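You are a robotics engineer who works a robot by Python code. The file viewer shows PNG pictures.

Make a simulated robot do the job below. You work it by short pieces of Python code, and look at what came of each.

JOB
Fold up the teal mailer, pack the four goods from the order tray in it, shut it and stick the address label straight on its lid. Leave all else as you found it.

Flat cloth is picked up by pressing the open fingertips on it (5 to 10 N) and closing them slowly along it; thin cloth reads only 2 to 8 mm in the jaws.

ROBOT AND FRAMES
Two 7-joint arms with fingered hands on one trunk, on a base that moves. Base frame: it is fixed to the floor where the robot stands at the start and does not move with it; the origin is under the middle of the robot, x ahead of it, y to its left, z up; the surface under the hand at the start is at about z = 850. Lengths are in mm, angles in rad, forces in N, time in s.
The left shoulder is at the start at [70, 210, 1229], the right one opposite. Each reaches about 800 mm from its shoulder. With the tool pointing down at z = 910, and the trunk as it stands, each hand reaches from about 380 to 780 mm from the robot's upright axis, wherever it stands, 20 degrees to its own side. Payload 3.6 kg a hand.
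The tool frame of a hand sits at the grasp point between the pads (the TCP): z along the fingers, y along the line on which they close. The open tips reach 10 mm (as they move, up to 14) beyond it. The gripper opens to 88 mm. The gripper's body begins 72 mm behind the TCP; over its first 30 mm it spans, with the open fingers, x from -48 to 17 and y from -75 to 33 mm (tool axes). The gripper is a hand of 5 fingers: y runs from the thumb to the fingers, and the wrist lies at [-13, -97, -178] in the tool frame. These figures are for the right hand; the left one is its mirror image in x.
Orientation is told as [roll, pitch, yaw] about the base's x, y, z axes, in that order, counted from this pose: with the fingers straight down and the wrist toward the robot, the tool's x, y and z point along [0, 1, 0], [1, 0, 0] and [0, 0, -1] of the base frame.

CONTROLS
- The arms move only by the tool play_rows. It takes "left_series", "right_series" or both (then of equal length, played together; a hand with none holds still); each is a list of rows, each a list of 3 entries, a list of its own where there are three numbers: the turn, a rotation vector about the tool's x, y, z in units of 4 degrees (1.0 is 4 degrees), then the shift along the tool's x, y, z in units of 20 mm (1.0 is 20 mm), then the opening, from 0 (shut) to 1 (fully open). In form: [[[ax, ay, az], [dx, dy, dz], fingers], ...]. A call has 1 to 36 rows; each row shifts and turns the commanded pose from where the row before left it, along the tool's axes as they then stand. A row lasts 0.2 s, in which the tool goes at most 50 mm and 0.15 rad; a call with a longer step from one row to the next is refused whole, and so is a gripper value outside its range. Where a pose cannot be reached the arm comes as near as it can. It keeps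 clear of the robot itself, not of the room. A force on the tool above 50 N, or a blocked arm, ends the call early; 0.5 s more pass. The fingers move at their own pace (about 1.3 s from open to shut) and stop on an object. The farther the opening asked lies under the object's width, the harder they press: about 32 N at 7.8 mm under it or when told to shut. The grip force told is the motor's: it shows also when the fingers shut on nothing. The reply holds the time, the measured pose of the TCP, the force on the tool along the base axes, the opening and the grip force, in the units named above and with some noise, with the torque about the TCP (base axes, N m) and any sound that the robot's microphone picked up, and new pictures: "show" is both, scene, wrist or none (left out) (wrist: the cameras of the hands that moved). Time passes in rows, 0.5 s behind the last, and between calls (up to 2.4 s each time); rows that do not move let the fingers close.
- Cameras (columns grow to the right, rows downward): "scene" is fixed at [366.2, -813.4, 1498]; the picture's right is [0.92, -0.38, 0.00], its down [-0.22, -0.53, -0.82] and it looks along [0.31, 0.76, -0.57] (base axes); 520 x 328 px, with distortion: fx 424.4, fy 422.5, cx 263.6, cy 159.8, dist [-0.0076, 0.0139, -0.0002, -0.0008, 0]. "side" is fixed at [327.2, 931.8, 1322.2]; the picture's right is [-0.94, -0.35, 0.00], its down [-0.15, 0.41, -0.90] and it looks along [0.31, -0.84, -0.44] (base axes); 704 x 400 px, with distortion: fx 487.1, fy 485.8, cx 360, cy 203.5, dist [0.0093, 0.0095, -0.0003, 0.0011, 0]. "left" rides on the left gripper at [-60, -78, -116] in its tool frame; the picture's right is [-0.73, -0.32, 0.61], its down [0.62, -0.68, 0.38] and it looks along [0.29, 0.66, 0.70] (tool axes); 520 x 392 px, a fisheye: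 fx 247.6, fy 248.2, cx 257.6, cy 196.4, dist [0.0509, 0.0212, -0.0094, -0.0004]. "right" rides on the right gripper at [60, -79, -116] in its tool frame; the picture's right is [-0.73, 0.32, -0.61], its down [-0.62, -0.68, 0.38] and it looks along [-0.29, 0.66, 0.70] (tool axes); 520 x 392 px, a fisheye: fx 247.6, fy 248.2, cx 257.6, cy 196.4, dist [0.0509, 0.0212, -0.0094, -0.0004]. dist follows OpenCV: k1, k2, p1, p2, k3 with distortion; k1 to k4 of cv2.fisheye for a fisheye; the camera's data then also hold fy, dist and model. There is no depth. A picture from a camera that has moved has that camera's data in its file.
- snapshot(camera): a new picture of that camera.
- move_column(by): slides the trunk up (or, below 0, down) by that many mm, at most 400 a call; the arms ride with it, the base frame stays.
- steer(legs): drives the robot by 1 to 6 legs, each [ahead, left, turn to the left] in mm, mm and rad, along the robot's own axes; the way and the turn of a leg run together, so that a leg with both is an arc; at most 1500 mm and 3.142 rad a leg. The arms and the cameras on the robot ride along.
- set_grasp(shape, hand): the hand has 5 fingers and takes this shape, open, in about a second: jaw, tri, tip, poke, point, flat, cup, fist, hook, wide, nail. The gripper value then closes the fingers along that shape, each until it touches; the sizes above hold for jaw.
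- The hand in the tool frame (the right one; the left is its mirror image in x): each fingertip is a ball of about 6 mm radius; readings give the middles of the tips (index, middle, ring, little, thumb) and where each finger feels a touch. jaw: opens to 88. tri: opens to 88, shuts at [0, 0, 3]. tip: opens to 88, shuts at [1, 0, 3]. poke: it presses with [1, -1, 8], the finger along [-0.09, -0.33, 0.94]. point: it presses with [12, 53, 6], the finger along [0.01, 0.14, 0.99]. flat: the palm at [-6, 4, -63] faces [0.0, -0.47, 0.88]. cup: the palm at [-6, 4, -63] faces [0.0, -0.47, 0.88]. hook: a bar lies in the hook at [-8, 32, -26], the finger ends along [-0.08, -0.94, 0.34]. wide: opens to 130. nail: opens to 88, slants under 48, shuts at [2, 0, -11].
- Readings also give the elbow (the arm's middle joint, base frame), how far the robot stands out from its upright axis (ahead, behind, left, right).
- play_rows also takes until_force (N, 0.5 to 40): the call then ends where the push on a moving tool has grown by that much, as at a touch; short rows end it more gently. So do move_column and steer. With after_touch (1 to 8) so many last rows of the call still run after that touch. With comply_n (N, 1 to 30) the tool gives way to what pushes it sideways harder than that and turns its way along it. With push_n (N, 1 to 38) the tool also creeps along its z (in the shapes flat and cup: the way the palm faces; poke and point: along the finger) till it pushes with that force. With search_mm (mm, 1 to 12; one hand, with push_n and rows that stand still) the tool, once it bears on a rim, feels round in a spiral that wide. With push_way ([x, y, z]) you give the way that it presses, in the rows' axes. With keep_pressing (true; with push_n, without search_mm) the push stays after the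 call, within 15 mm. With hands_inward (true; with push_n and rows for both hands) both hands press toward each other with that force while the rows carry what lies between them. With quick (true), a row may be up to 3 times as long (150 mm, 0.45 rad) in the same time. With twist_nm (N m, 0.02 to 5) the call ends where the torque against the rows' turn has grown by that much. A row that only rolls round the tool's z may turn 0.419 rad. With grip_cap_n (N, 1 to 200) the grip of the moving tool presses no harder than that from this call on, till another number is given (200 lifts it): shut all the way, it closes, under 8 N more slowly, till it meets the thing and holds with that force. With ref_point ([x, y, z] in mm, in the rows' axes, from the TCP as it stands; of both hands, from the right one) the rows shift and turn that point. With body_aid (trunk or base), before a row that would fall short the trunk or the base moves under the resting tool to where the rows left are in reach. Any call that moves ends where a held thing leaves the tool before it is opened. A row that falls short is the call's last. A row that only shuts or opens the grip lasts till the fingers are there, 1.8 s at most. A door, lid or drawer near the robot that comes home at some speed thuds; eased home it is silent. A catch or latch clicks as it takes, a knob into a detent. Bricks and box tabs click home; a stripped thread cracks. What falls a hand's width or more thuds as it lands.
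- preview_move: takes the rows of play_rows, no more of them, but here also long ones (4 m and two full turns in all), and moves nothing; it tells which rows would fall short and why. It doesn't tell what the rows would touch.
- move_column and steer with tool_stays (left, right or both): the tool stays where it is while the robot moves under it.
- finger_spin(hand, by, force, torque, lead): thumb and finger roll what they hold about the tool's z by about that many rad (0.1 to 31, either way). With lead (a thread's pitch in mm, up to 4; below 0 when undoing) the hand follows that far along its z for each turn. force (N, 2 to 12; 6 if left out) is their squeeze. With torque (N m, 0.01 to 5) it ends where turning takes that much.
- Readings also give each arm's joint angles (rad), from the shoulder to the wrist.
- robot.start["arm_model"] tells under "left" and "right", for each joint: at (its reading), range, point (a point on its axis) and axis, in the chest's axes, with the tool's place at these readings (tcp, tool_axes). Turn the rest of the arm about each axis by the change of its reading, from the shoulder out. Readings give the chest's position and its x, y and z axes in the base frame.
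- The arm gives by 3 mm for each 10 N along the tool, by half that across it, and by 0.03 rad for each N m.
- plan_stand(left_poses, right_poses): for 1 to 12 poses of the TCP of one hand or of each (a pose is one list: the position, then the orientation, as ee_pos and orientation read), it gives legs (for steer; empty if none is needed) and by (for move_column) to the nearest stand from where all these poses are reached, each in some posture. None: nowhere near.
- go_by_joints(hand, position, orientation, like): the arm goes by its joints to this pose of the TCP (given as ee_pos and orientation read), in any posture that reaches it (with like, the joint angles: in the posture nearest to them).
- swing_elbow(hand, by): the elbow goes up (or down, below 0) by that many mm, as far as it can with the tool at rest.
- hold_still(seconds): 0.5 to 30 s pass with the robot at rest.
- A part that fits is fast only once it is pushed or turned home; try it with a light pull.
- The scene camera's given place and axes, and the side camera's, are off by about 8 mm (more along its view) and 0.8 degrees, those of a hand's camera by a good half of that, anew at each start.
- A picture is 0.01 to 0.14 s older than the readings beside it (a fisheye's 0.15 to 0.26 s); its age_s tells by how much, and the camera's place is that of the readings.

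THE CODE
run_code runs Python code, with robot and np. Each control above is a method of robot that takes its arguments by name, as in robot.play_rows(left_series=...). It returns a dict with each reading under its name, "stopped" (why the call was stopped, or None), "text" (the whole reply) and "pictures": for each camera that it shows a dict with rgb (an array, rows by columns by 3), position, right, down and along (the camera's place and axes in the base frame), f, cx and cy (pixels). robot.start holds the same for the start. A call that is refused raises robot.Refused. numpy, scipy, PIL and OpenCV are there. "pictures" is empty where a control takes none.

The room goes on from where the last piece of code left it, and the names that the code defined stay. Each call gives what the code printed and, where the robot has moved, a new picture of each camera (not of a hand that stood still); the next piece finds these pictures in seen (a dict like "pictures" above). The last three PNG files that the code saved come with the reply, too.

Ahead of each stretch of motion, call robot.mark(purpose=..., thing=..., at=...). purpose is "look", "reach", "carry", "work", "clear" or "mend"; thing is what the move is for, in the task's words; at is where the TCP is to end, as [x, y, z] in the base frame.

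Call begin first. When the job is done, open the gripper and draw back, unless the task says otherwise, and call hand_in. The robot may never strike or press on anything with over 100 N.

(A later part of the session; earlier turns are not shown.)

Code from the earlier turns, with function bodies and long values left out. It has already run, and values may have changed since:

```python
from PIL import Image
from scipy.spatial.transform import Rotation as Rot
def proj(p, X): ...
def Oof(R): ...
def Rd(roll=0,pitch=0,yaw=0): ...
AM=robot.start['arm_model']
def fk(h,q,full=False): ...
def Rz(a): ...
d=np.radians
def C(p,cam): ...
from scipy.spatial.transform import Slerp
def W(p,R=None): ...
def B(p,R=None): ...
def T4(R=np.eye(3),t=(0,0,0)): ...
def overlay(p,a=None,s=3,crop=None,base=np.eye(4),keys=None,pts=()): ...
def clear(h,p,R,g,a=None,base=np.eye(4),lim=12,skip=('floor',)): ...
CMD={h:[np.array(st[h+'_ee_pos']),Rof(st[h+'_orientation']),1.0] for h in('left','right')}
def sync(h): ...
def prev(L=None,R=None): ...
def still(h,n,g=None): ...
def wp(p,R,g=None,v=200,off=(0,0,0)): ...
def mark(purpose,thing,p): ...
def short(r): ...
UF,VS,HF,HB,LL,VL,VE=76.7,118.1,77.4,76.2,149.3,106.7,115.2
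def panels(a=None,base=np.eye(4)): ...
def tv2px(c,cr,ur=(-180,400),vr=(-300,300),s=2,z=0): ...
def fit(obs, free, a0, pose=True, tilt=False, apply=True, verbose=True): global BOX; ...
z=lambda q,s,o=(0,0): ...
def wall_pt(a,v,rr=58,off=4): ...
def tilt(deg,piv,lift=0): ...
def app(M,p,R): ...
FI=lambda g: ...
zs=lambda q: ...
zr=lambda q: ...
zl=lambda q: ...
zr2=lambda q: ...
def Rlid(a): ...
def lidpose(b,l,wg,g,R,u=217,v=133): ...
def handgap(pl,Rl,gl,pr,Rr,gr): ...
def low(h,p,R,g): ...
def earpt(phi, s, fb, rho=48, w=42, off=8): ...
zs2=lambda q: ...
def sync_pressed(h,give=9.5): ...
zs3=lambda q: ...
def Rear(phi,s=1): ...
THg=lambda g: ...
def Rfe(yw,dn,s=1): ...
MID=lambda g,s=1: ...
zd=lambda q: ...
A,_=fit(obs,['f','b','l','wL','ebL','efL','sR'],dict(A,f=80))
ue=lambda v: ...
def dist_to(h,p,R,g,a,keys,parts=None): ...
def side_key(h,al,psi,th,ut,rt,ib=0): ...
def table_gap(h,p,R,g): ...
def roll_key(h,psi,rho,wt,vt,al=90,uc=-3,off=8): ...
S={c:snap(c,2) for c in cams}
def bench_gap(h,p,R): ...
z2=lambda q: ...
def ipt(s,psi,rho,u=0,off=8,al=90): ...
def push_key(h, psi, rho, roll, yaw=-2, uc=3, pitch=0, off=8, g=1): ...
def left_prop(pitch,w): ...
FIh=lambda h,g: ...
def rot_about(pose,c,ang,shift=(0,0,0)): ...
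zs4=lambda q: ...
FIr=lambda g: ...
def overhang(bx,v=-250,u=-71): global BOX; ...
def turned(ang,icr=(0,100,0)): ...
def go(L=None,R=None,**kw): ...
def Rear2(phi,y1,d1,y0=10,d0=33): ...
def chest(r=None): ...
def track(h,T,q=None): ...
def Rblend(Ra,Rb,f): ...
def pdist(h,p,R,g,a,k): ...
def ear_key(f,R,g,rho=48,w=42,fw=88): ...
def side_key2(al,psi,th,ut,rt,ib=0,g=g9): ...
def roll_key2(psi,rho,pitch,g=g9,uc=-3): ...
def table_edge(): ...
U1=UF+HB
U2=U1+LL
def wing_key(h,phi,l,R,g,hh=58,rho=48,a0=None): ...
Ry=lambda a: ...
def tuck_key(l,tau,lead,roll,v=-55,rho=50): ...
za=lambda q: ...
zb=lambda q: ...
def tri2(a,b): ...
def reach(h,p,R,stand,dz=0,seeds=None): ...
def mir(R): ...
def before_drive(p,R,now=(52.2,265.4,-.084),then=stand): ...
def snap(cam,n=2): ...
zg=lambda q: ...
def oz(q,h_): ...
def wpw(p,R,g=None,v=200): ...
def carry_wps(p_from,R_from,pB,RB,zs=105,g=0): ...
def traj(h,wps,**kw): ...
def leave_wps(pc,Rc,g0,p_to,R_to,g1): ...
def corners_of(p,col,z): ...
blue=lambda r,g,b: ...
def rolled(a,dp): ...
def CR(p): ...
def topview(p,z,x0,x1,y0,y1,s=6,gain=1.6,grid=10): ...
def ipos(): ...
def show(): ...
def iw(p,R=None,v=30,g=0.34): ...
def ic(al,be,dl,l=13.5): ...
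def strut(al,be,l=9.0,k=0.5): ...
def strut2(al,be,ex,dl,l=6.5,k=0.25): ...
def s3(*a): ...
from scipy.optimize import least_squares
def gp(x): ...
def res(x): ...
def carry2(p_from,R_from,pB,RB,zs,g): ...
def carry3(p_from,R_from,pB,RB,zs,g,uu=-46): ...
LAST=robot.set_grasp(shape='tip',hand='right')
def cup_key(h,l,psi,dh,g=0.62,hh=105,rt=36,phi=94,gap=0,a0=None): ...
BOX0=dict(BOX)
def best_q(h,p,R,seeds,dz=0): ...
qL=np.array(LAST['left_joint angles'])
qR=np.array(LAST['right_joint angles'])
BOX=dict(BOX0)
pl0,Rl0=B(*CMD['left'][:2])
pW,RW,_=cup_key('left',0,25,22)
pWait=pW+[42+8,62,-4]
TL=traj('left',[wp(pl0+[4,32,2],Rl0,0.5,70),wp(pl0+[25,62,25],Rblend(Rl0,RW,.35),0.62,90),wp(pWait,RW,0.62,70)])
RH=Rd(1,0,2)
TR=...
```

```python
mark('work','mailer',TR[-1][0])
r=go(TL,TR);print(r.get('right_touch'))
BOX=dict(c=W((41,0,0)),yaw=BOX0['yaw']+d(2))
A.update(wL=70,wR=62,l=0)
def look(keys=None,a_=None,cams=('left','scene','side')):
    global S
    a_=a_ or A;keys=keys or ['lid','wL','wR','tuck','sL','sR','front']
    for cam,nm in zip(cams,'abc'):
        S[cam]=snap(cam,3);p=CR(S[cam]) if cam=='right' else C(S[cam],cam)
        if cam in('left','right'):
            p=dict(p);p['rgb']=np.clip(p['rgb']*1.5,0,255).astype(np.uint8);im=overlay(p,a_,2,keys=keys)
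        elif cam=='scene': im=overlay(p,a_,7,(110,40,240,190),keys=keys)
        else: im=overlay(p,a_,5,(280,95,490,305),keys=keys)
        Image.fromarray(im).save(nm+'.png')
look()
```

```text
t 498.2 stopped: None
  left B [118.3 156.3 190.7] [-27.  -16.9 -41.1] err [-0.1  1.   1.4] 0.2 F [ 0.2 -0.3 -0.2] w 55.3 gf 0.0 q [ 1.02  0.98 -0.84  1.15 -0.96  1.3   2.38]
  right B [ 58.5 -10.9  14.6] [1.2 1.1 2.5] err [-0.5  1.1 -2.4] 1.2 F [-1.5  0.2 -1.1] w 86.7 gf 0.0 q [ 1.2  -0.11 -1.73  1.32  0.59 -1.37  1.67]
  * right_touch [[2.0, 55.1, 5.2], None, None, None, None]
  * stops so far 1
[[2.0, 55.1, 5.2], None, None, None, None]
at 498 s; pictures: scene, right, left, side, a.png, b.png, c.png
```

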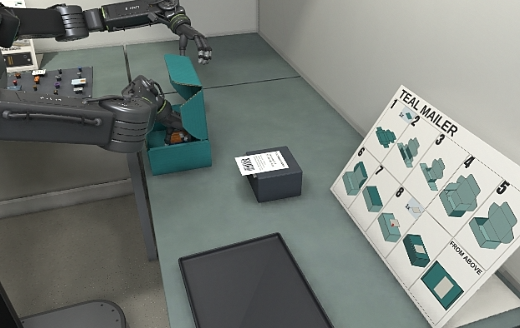

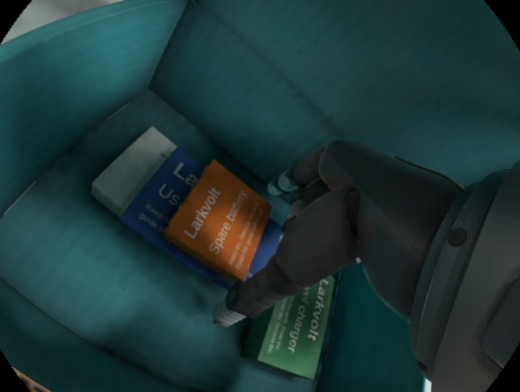

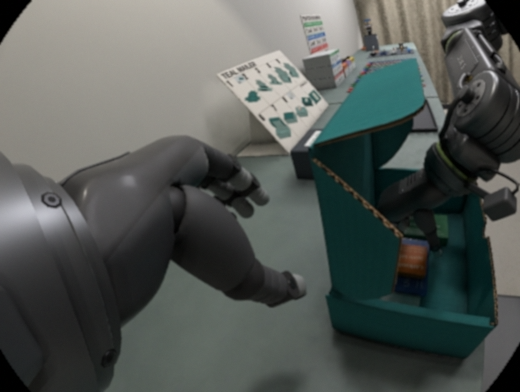

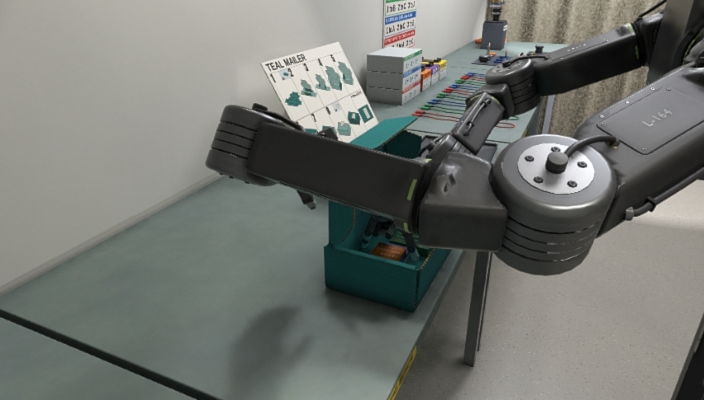

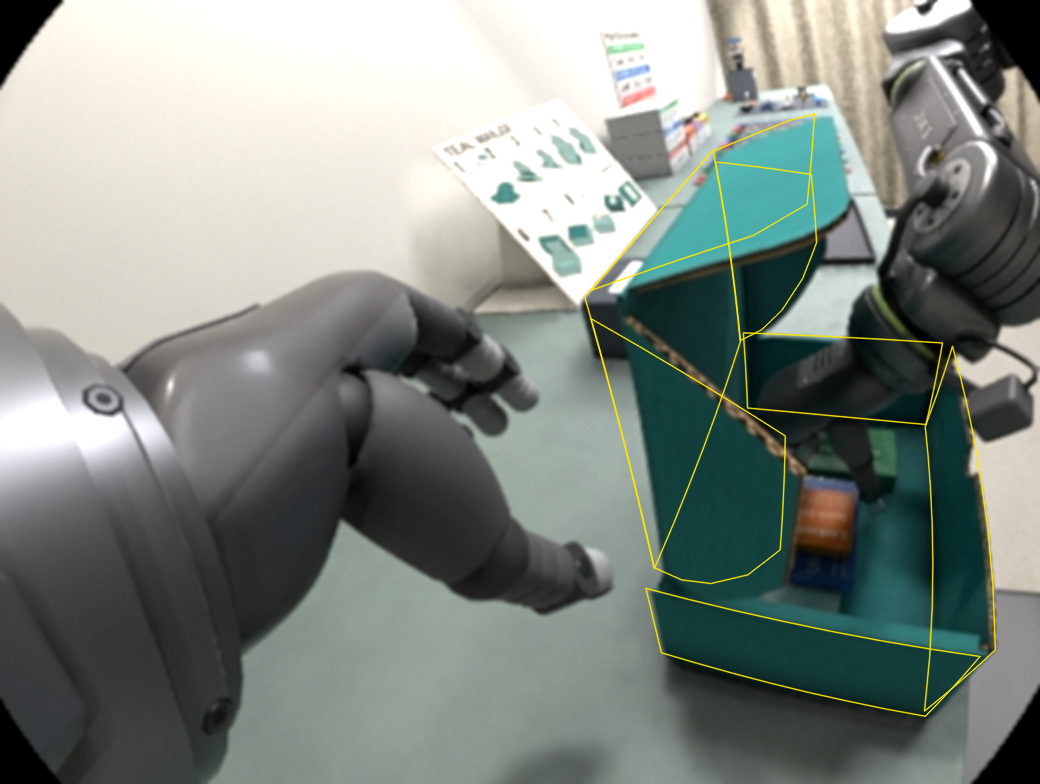

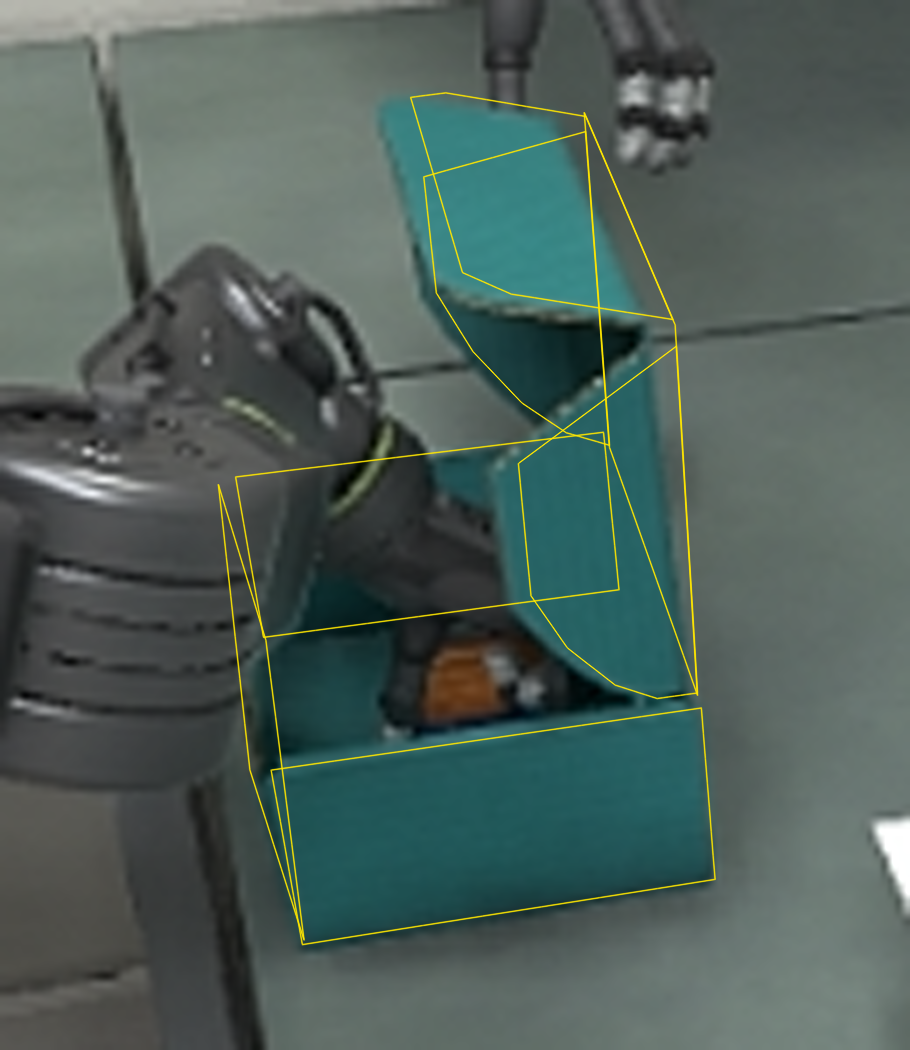

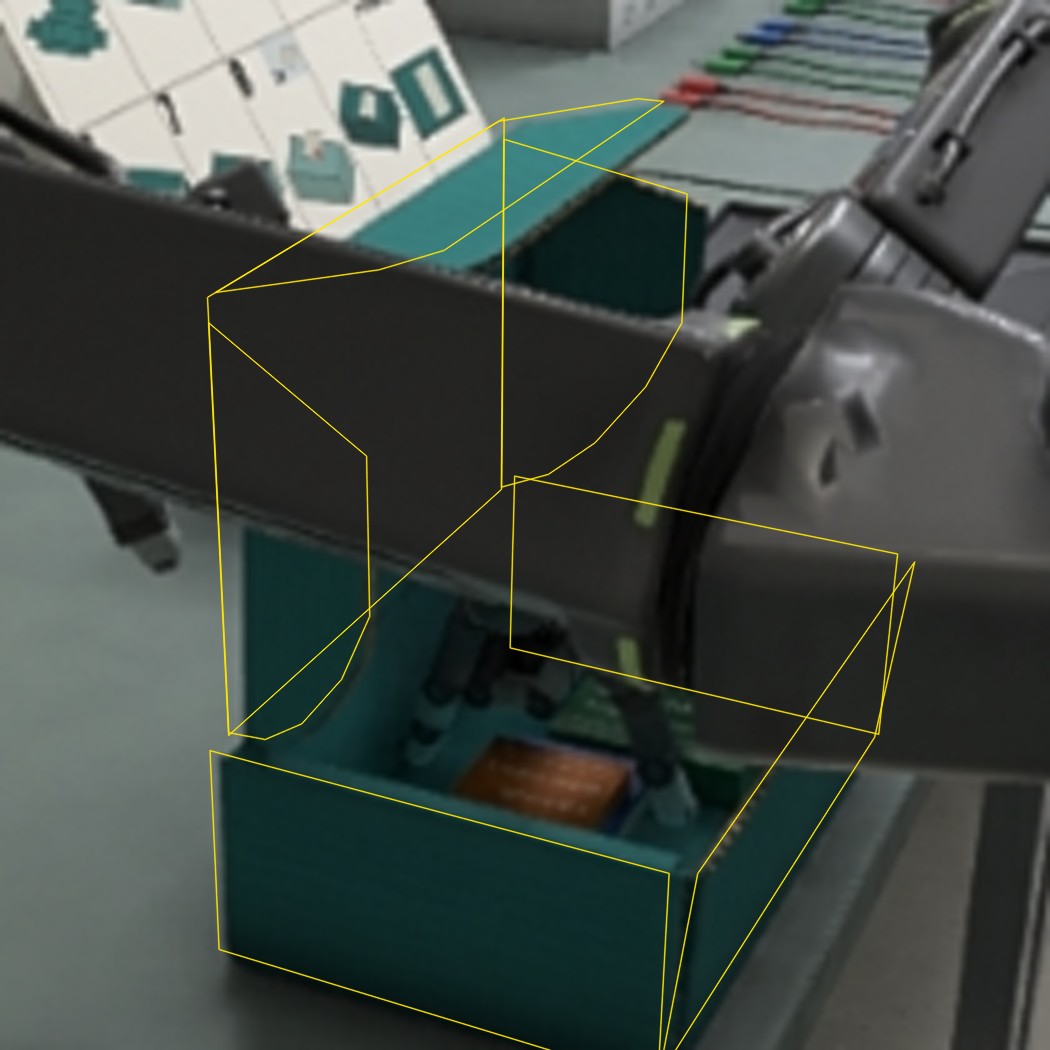

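```python
def fit2(obs,free,a0,pose=True,apply=True):
    global BOX
    cs={c:(CR(S[c]) if c=='right' else C(S[c],c)) for c in set(o[0] for o in obs)}
    def f(x):
        a=dict(a0);a.update(zip(free,x[3:]));base=T4(Rz(d(x[2])),[x[0],x[1],0]);P=panels(a,base);r=[]
        for c,k,q,uv in obs:
            M=P[k][0];X=W(M[:3,:3]@np.r_[q,0][:3]+M[:3,3]);p=cs[c]
            r+=list((proj(p,X)[0]-uv)*np.linalg.norm(X-p['position'])/p['f'])
        w=0.02 if pose else 10
        return np.r_[r,x[:3]*w,(x[3:]-[a0[k] for k in free])*0.02]
    x0=np.r_[0.01,0.01,0.01,[a0[k]+.01 for k in free]]
    def J(x): return np.stack([(f(x+e*.05)-f(x-e*.05))/.1 for e in np.eye(len(x))],1)
    s_=least_squares(f,x0,jac=J,loss='soft_l1',f_scale=2.)
    print('shift',s_.x[:3].round(1),dict(zip(free,s_.x[3:].round(1))));print(s_.fun[:2*len(obs)].reshape(-1,2).round(1).tolist())
    if apply:
        BOX=dict(c=W((s_.x[0],s_.x[1],0)),yaw=BOX['yaw']+d(s_.x[2]));A.update({k:float(v) for k,v in zip(free,s_.x[3:])});print(BOX['c'],np.degrees(BOX['yaw']))
pxL=lambda u,v:np.array([u,v])/2-.5
pxS=lambda u,v:np.array([u,v])/7+[110,40]-.5
pxD=lambda u,v:np.array([u,v])/5+[280,95]-.5
obs=[('left','lid',(U2,VL,-1),pxL(622,296)),('left','wL',(U1+119,175,-1),pxL(802,470)),('left','sL',(-77.5,VS-1,-2),pxL(925,715)),('left','sL',(77.5,VS-1,-2),pxL(662,652)),
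('scene','sR',(-77.5,-VS+1,-2),pxS(303,947)),('scene','sR',(77.5,-VS+1,-2),pxS(714,881)),('scene','lid',(U2,-VL,-2),pxS(645,322)),('scene','lid',(U2,VL,-2),pxS(555,122)),('scene','wR',(U1+119,-175,-1),pxS(497,462)),
('side','sL',(77.5,VS-1,-2),pxD(225,950)),('side','sL',(77.5,195.5,-2),pxD(220,757)),('side','sL',(-77.5,195.5,-2),pxD(677,875)),('side','wR',(U1+119,-175,-1),pxD(705,208))]
A['b']=90
fit2(obs,['l','wL','wR'],A)
look()
```

```text
shift [-0.9 -1.7  0.6] {'l': np.float64(2.7), 'wL': np.float64(61.3), 'wR': np.float64(63.4)}
[[-1.0, -0.4], [0.6, 0.6], [1.9, 0.8], [1.0, 2.2], [0.4, 2.3], [1.2, 1.6], [1.8, 2.3], [0.9, -2.7], [-1.2, 5.6], [-0.8, 1.6], [-2.1, -1.2], [-0.3, -0.3], [1.6, -0.6]]
[530.34 214.33 852.8 ] -5.2269632046502785
at 498 s; pictures: a.png, b.png, c.png
```

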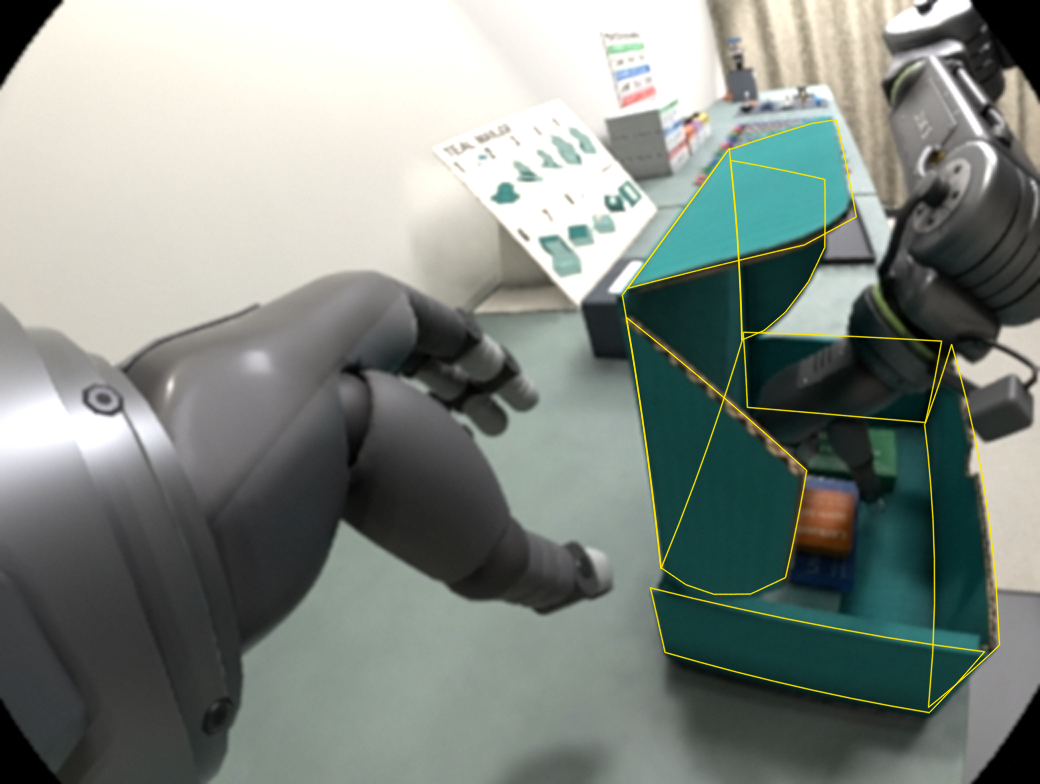

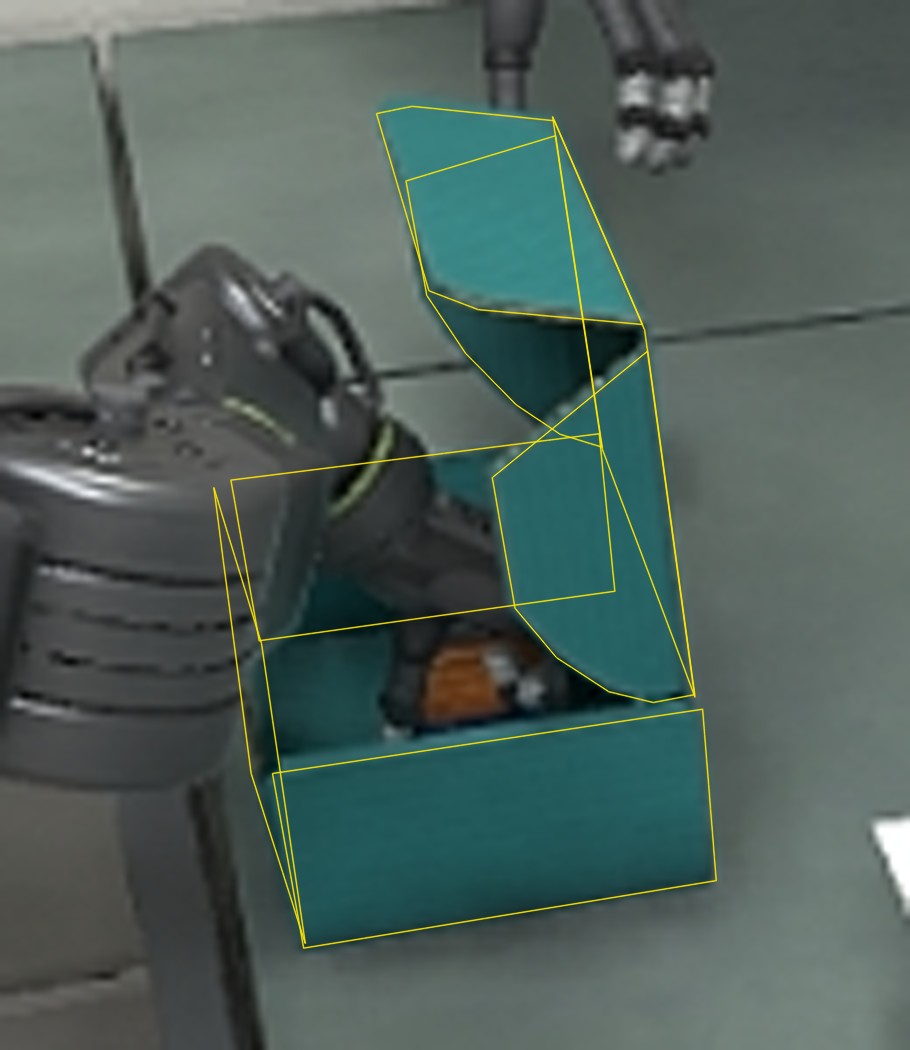

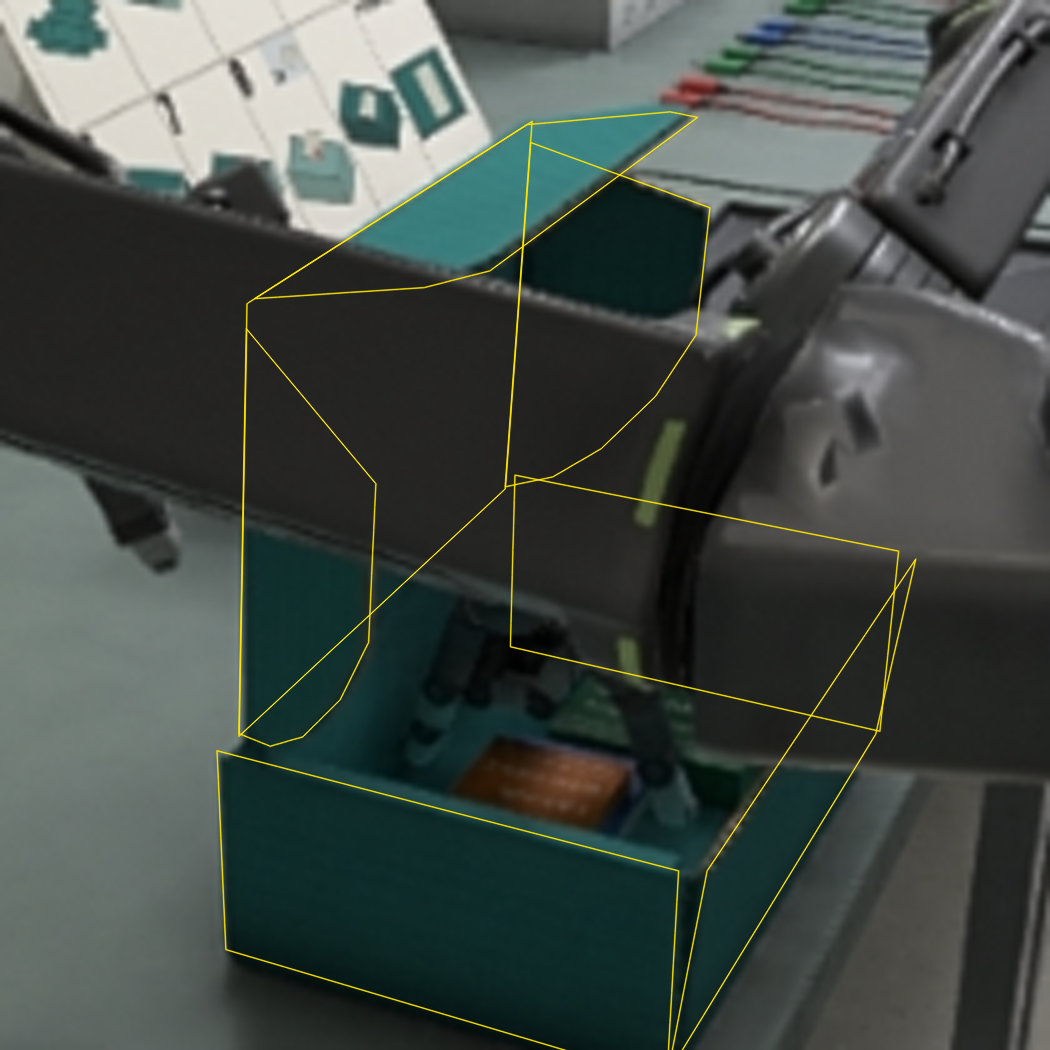

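```python
sync('right');pc,Rc=B(*CMD['right'][:2])
pWr,RWr,_=cup_key('right',2.7,25,22);pWaitR=pWr+[10,-62,-4]
wps=[wp(pc+[-7,0,8],Rc,1.0,60),wp((6,-12,52),Rc,0.95,150),wp((-14,-22,95),Rc,0.7,190),wp((-42,-80,112),Rblend(Rc,RWr,.1),0.62,220),wp((-44,-160,125),Rblend(Rc,RWr,.35),0.62,220),wp((0,-200,160),Rblend(Rc,RWr,.7),0.62,200),wp(pWaitR+[-12,-18,0],RWr,0.62,180),wp(pWaitR,RWr,0.62,100)]
TR=traj('right',wps);print(len(TR));ok=True
for p,R,g in TR:
    c=clear('right',*B(p,R),g,A,lim=14);print(B(p).round(0),c)
    if any(v[1]<2 for v in c.values()): ok=False
print(short(prev(None,TR)),track('right',TR)[-1])
```

```text
15
[ 14. -10.  20.] {'back': ('index', 2.2)}
[  8. -11.  39.] {'back': ('index', 8.8), 'lid': ('index', 10.6)}
[ -1. -15.  65.] {}
[-13. -24.  91.] {}
[-29. -55. 104.] {}
[-41. -91. 113.] {}
[ -43. -128.  120.] {'wR': ('ring', 4.0)}
[ -40. -160.  127.] {'wR': ('index', 8.9)}
[ -27. -176.  139.] {}
[ -12. -189.  151.] {}
[   5. -196.  162.] {}
[  27. -187.  173.] {}
[  49. -177.  184.] {}
[  63. -164.  188.] {}
[  70. -155.  188.] {}
preview 0 15 every row is in reach
right fingertips at the last pose, as now bent (base frame): [[622.0, 82.0, 1057.0], [588.0, 26.0, 1071.0], [594.0, 12.0, 1072.0], [600.0, 3.0, 1073.0], [547.0, 26.0, 1024.0]]
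every row is in reach (array([ 1.9 ,  0.58, -2.26,  1.77,  0.82,  0.06,  1.39]), np.float64(0.006668244512387353))
at 498 s; pictures: scene, side
```

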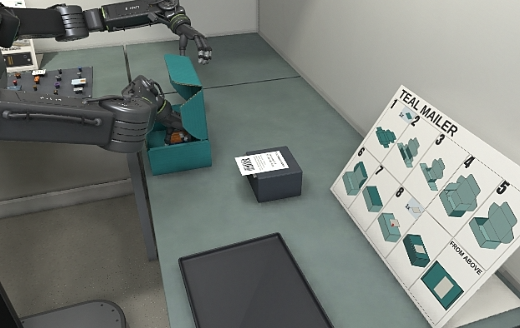

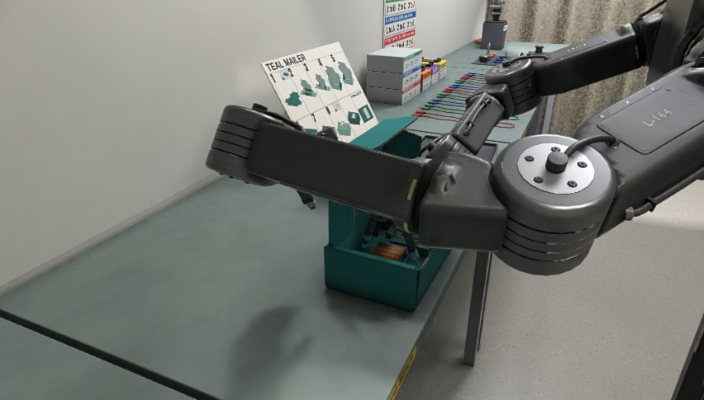

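```python
wps=[wp(pc+[-7,0,8],Rc,1.0,60),wp((6,-12,52),Rc,0.95,150),wp((-14,-22,95),Rc,0.7,190),wp((-48,-80,112),Rblend(Rc,RWr,.1),0.62,220),wp((-50,-160,125),Rblend(Rc,RWr,.35),0.62,220),wp((0,-202,160),Rblend(Rc,RWr,.7),0.7,200),wp(pWaitR+[-12,-18,0],RWr,0.9,180),wp(pWaitR,RWr,1.0,100)]
TR=traj('right',wps);ok=True
for p,R,g in TR[2:]:
    c=clear('right',*B(p,R),g,A,lim=10)
    if c: print(B(p).round(0),c)
    if any(v[1]<3 for v in c.values()): ok=False
if ok:
    mark('reach','mailer lid',TR[-1][0])
    r=go(None,TR)
    LAST=robot.set_grasp(shape='jaw',hand='right');CMD['right'][2]=1.0
    look(cams=('right','scene','left'))
```

```text
[ -49. -127.  120.] {'wR': ('ring', 8.5)}
t 501.7 stopped: None
  right B [  70.1 -153.8  188.1] [ 24.4 -19.5  41.8] err [ 0.5  1.5 -0.4] 0.3 F [-0.2  1.1  0.1] w 78.2 gf 0.1 q [ 1.91  0.59 -2.25  1.78  0.7   0.04  1.51]
  * stops so far 1
at 505 s; pictures: scene, right, side, a.png, b.png, c.png
```

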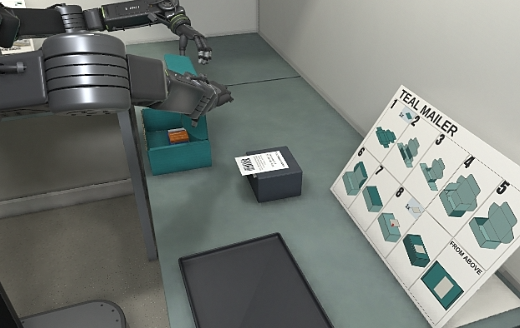

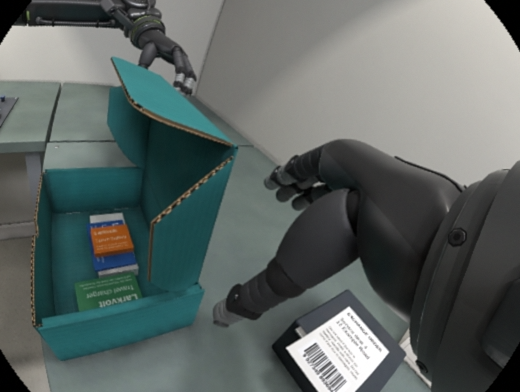

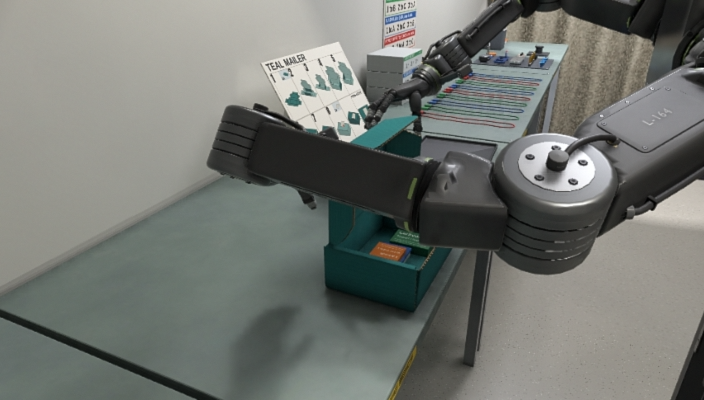

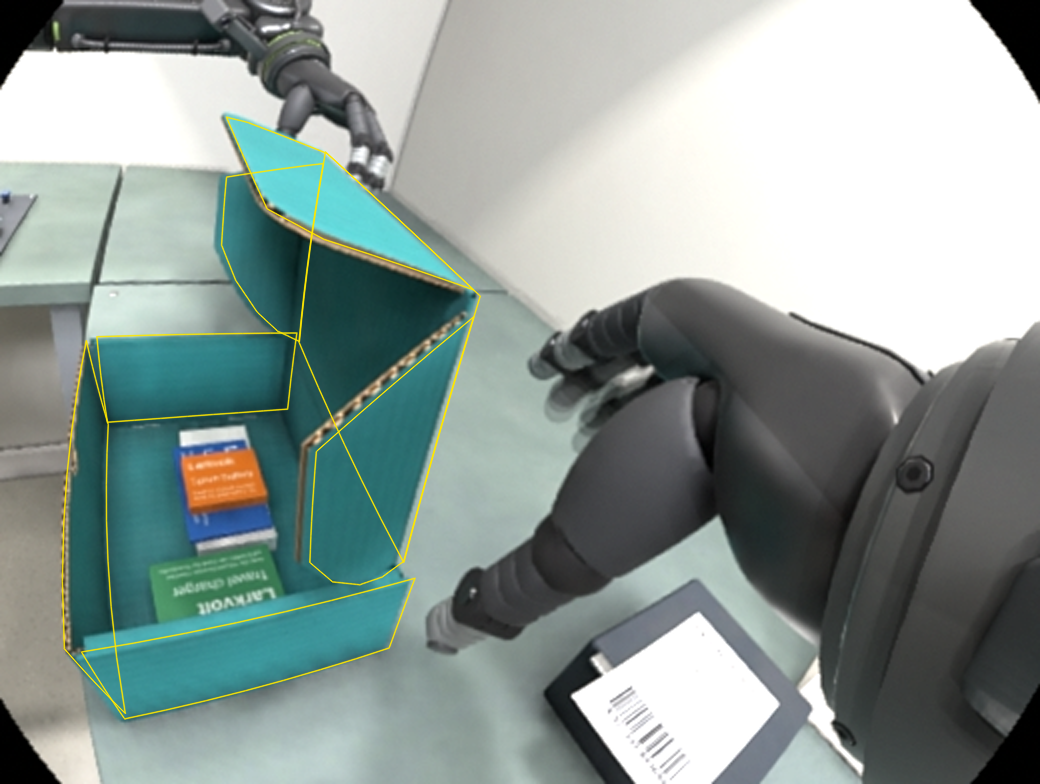

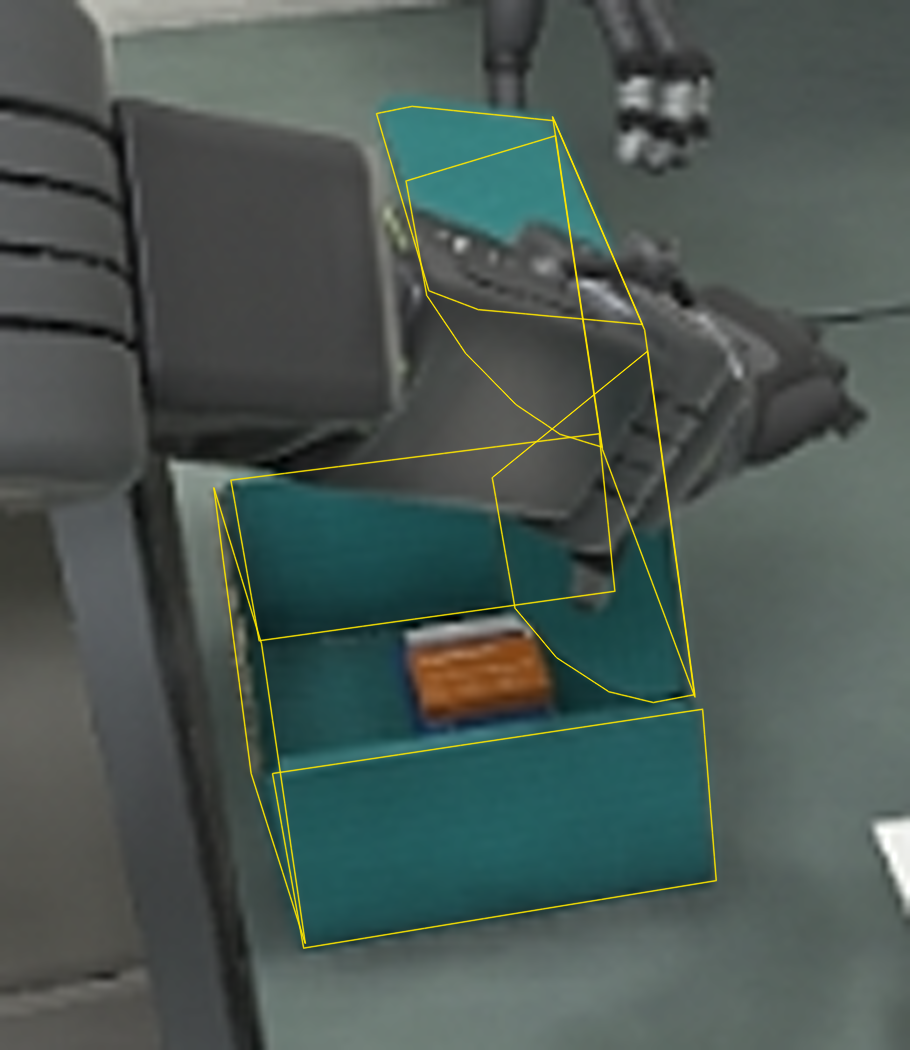

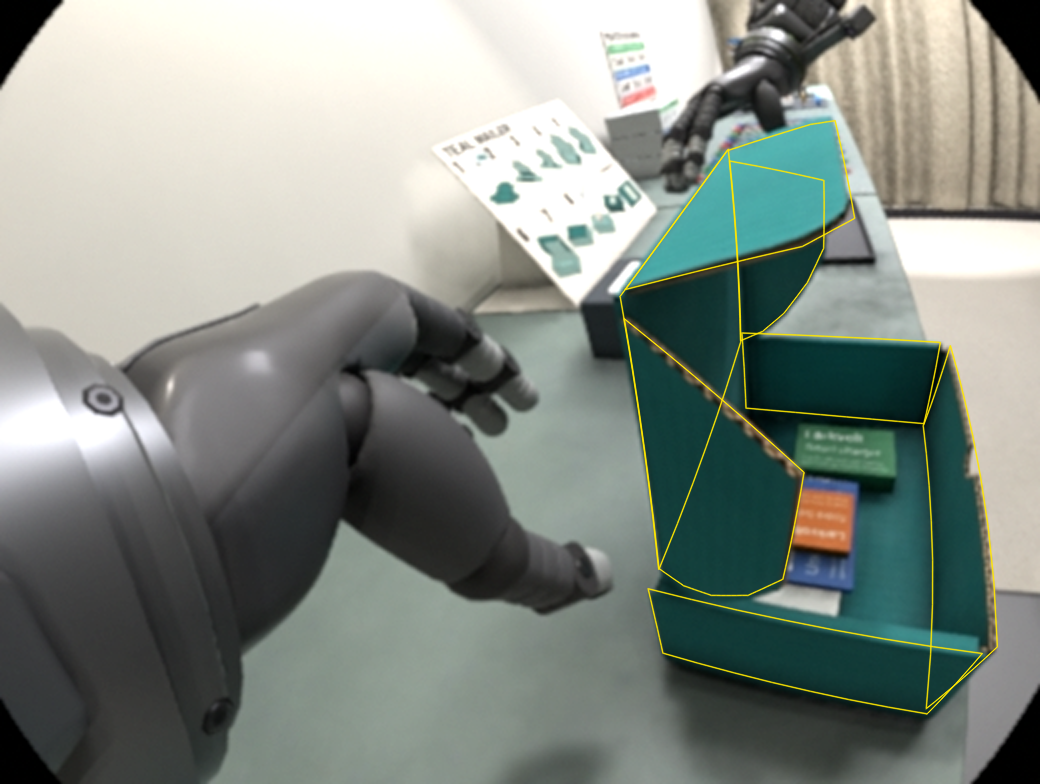

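```python
def cupsched(l): return float(np.interp(l,[0,30,60],[25,32,42])),float(np.interp(l,[0,30,60],[22,12,-5]))
def cupwp(h,l,dv=0,du=0,g=0.62,v=60,phi=95):
    s=1 if h=='left' else -1;p,R,a=cup_key(h,l,*cupsched(l),phi=phi);return wp(p+[du,s*dv,0],R,g,v)
TT={}
for h in('left','right'):
    TT[h]=[cupwp(h,3,40,8,v=55),cupwp(h,4,24,5,v=50),cupwp(h,6,10,2,v=40),cupwp(h,8,0,0,v=30)]
t0={h:traj(h,TT[h][:1],smooth=0) for h in TT};n0=max(len(t) for t in t0.values())
def resamp(h,T,n,start=None):
    P=[start or CMD[h]]+T;t=np.linspace(0,len(T),n+1)[1:];ii=np.arange(len(P))
    Rs=Slerp(ii,Rot.from_matrix([q[1] for q in P]))(t).as_matrix()
    return [[np.array([np.interp(x,ii,[q[0][k] for q in P]) for k in range(3)]),Rs[j],float(np.interp(x,ii,[q[2] for q in P]))] for j,x in enumerate(t)]
TB={}
for h in TT:
    a_=resamp(h,t0[h],n0);TB[h]=a_+traj(h,TT[h][1:],start=a_[-1],smooth=.4)
    for p,R,g in TB[h]: print(h,B(p).round(0),round(g,2),clear(h,*B(p,R),g,A,lim=8))
print(short(prev(TB['left'],TB['right'])))
```

```text
left [ 79. 146. 190.] 0.62 {}
left [ 73. 139. 191.] 0.62 {}
left [ 67. 132. 192.] 0.62 {'lid': ('index', 7.6)}
left [ 66. 128. 192.] 0.62 {'lid': ('index', 6.1), 'wL': ('index', 7.5)}
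left [ 63. 119. 191.] 0.62 {'lid': ('index', 3.2), 'wL': ('thumb', 5.2)}
left [ 60. 112. 191.] 0.62 {'lid': ('index', -0.1), 'tuck': ('index', 6.9), 'wL': ('thumb', -2.7)}
left [ 56. 105. 190.] 0.62 {'lid': ('index', -3.5), 'tuck': ('index', 3.3), 'wL': ('thumb', -7.5)}
left [ 53.  99. 190.] 0.62 {'lid': ('index', -6.7), 'tuck': ('index', -0.1), 'wL': ('thumb', -8.3)}
left [ 51.  95. 189.] 0.62 {'lid': ('index', -7.3), 'tuck': ('index', -3.3), 'wL': ('thumb', -7.6)}
left [ 49.  92. 189.] 0.62 {'lid': ('index', -7.1), 'tuck': ('index', -5.0), 'wL': ('thumb', -4.7)}
right [  69. -148.  190.] 0.87 {}
right [  68. -140.  191.] 0.75 {}
right [  67. -132.  192.] 0.62 {'lid': ('index', 7.6)}
right [  66. -128.  192.] 0.62 {'lid': ('index', 6.1), 'wR': ('index', 7.5)}
right [  63. -119.  191.] 0.62 {'lid': ('index', 3.2), 'wR': ('thumb', 6.8)}
right [  60. -112.  191.] 0.62 {'lid': ('index', -0.1), 'tuck': ('index', 6.9), 'wR': ('thumb', -1.1)}
right [  56. -105.  190.] 0.62 {'lid': ('index', -3.5), 'tuck': ('index', 3.3), 'wR': ('thumb', -6.2)}
right [ 53. -99. 190.] 0.62 {'lid': ('index', -6.7), 'tuck': ('index', -0.1), 'wR': ('thumb', -8.1)}
right [ 51. -95. 189.] 0.62 {'lid': ('index', -7.3), 'tuck': ('index', -3.3), 'wR': ('thumb', -9.3)}
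right [ 49. -92. 189.] 0.62 {'lid': ('index', -7.1), 'tuck': ('index', -5.0), 'wR': ('thumb', -6.4)}
preview 10 10 every row is in reach
left fingertips at the last pose, as now bent (base frame): [[603.0, 275.0, 1054.0], [614.0, 282.0, 1049.0], [626.0, 289.0, 1047.0], [638.0, 300.0, 1052.0], [566.0, 324.0, 1029.0]]
right fingertips at the last pose, as now bent (base frame): [[604.0, 152.0, 1060.0], [613.0, 143.0, 1054.0], [623.0, 133.0, 1052.0], [630.0, 115.0, 1060.0], [534.0, 90.0, 1023.0]]
every row is in reach
at 507 s; pictures: scene, side
```

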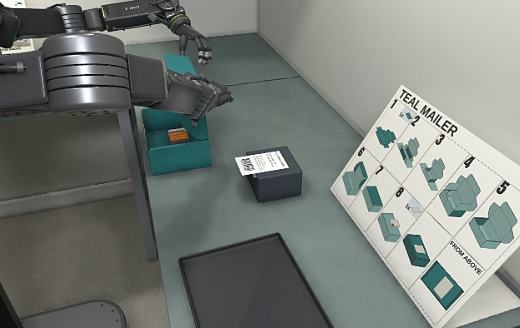

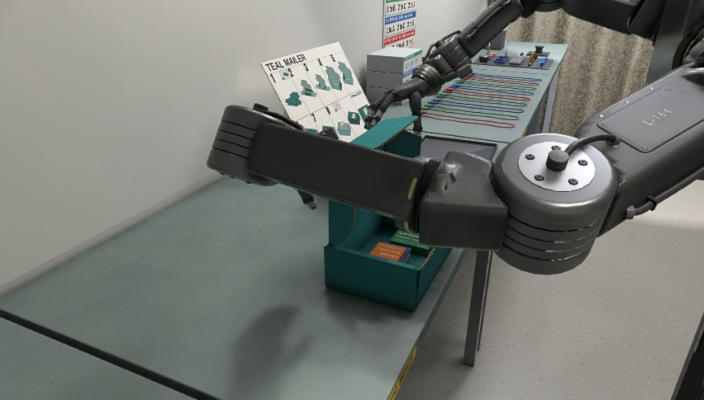

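```python
mark('work','mailer lid',TB['right'][-1][0])
r=go(TB['left'],TB['right'],grip_cap_n=30)
for h in TT: print(h,r[h+'_fingertips'][0],r[h+'_fingertips'][4],r.get(h+'_touch'))
A.update(l=8,wL=95,wR=95)
look(cams=('right','scene','left'))
```

```text
t 509.7 stopped: None
  left B [ 48.2  92.1 190.6] [-22.1 -21.1 -43.5] err [-1.   0.1  1.6] 0.4 F [ 1.4  1.9 -0.1] w 46.7 gf 2.1 q [ 0.86  1.15 -0.85  1.61 -0.95  0.95  2.48]
  right B [ 49.6 -91.2 189.7] [ 22.1 -21.   43.7] err [0.4 0.8 0.7] 0.3 F [-1.6 -2.1  0.5] w 56.5 gf 5.1 q [ 1.77  0.51 -2.05  1.81  0.66 -0.17  1.49]
  * left_touch [[-7.4, 27.5, 4.0], None, None, None, [-1.9, -25.4, 4.7]]
  * right_touch [None, None, None, None, [2.9, -30.7, 6.7]]
  * stops so far 1
left [-3.8, 30.2, 2.7] [0.0, -29.4, 2.6] [[-7.4, 27.5, 4.0], None, None, None, [-1.9, -25.4, 4.7]]
right [5.2, 31.3, 2.7] [-0.6, -34.5, 2.8] [None, None, None, None, [2.9, -30.7, 6.7]]
at 510 s; pictures: scene, right, left, side, a.png, b.png, c.png
```

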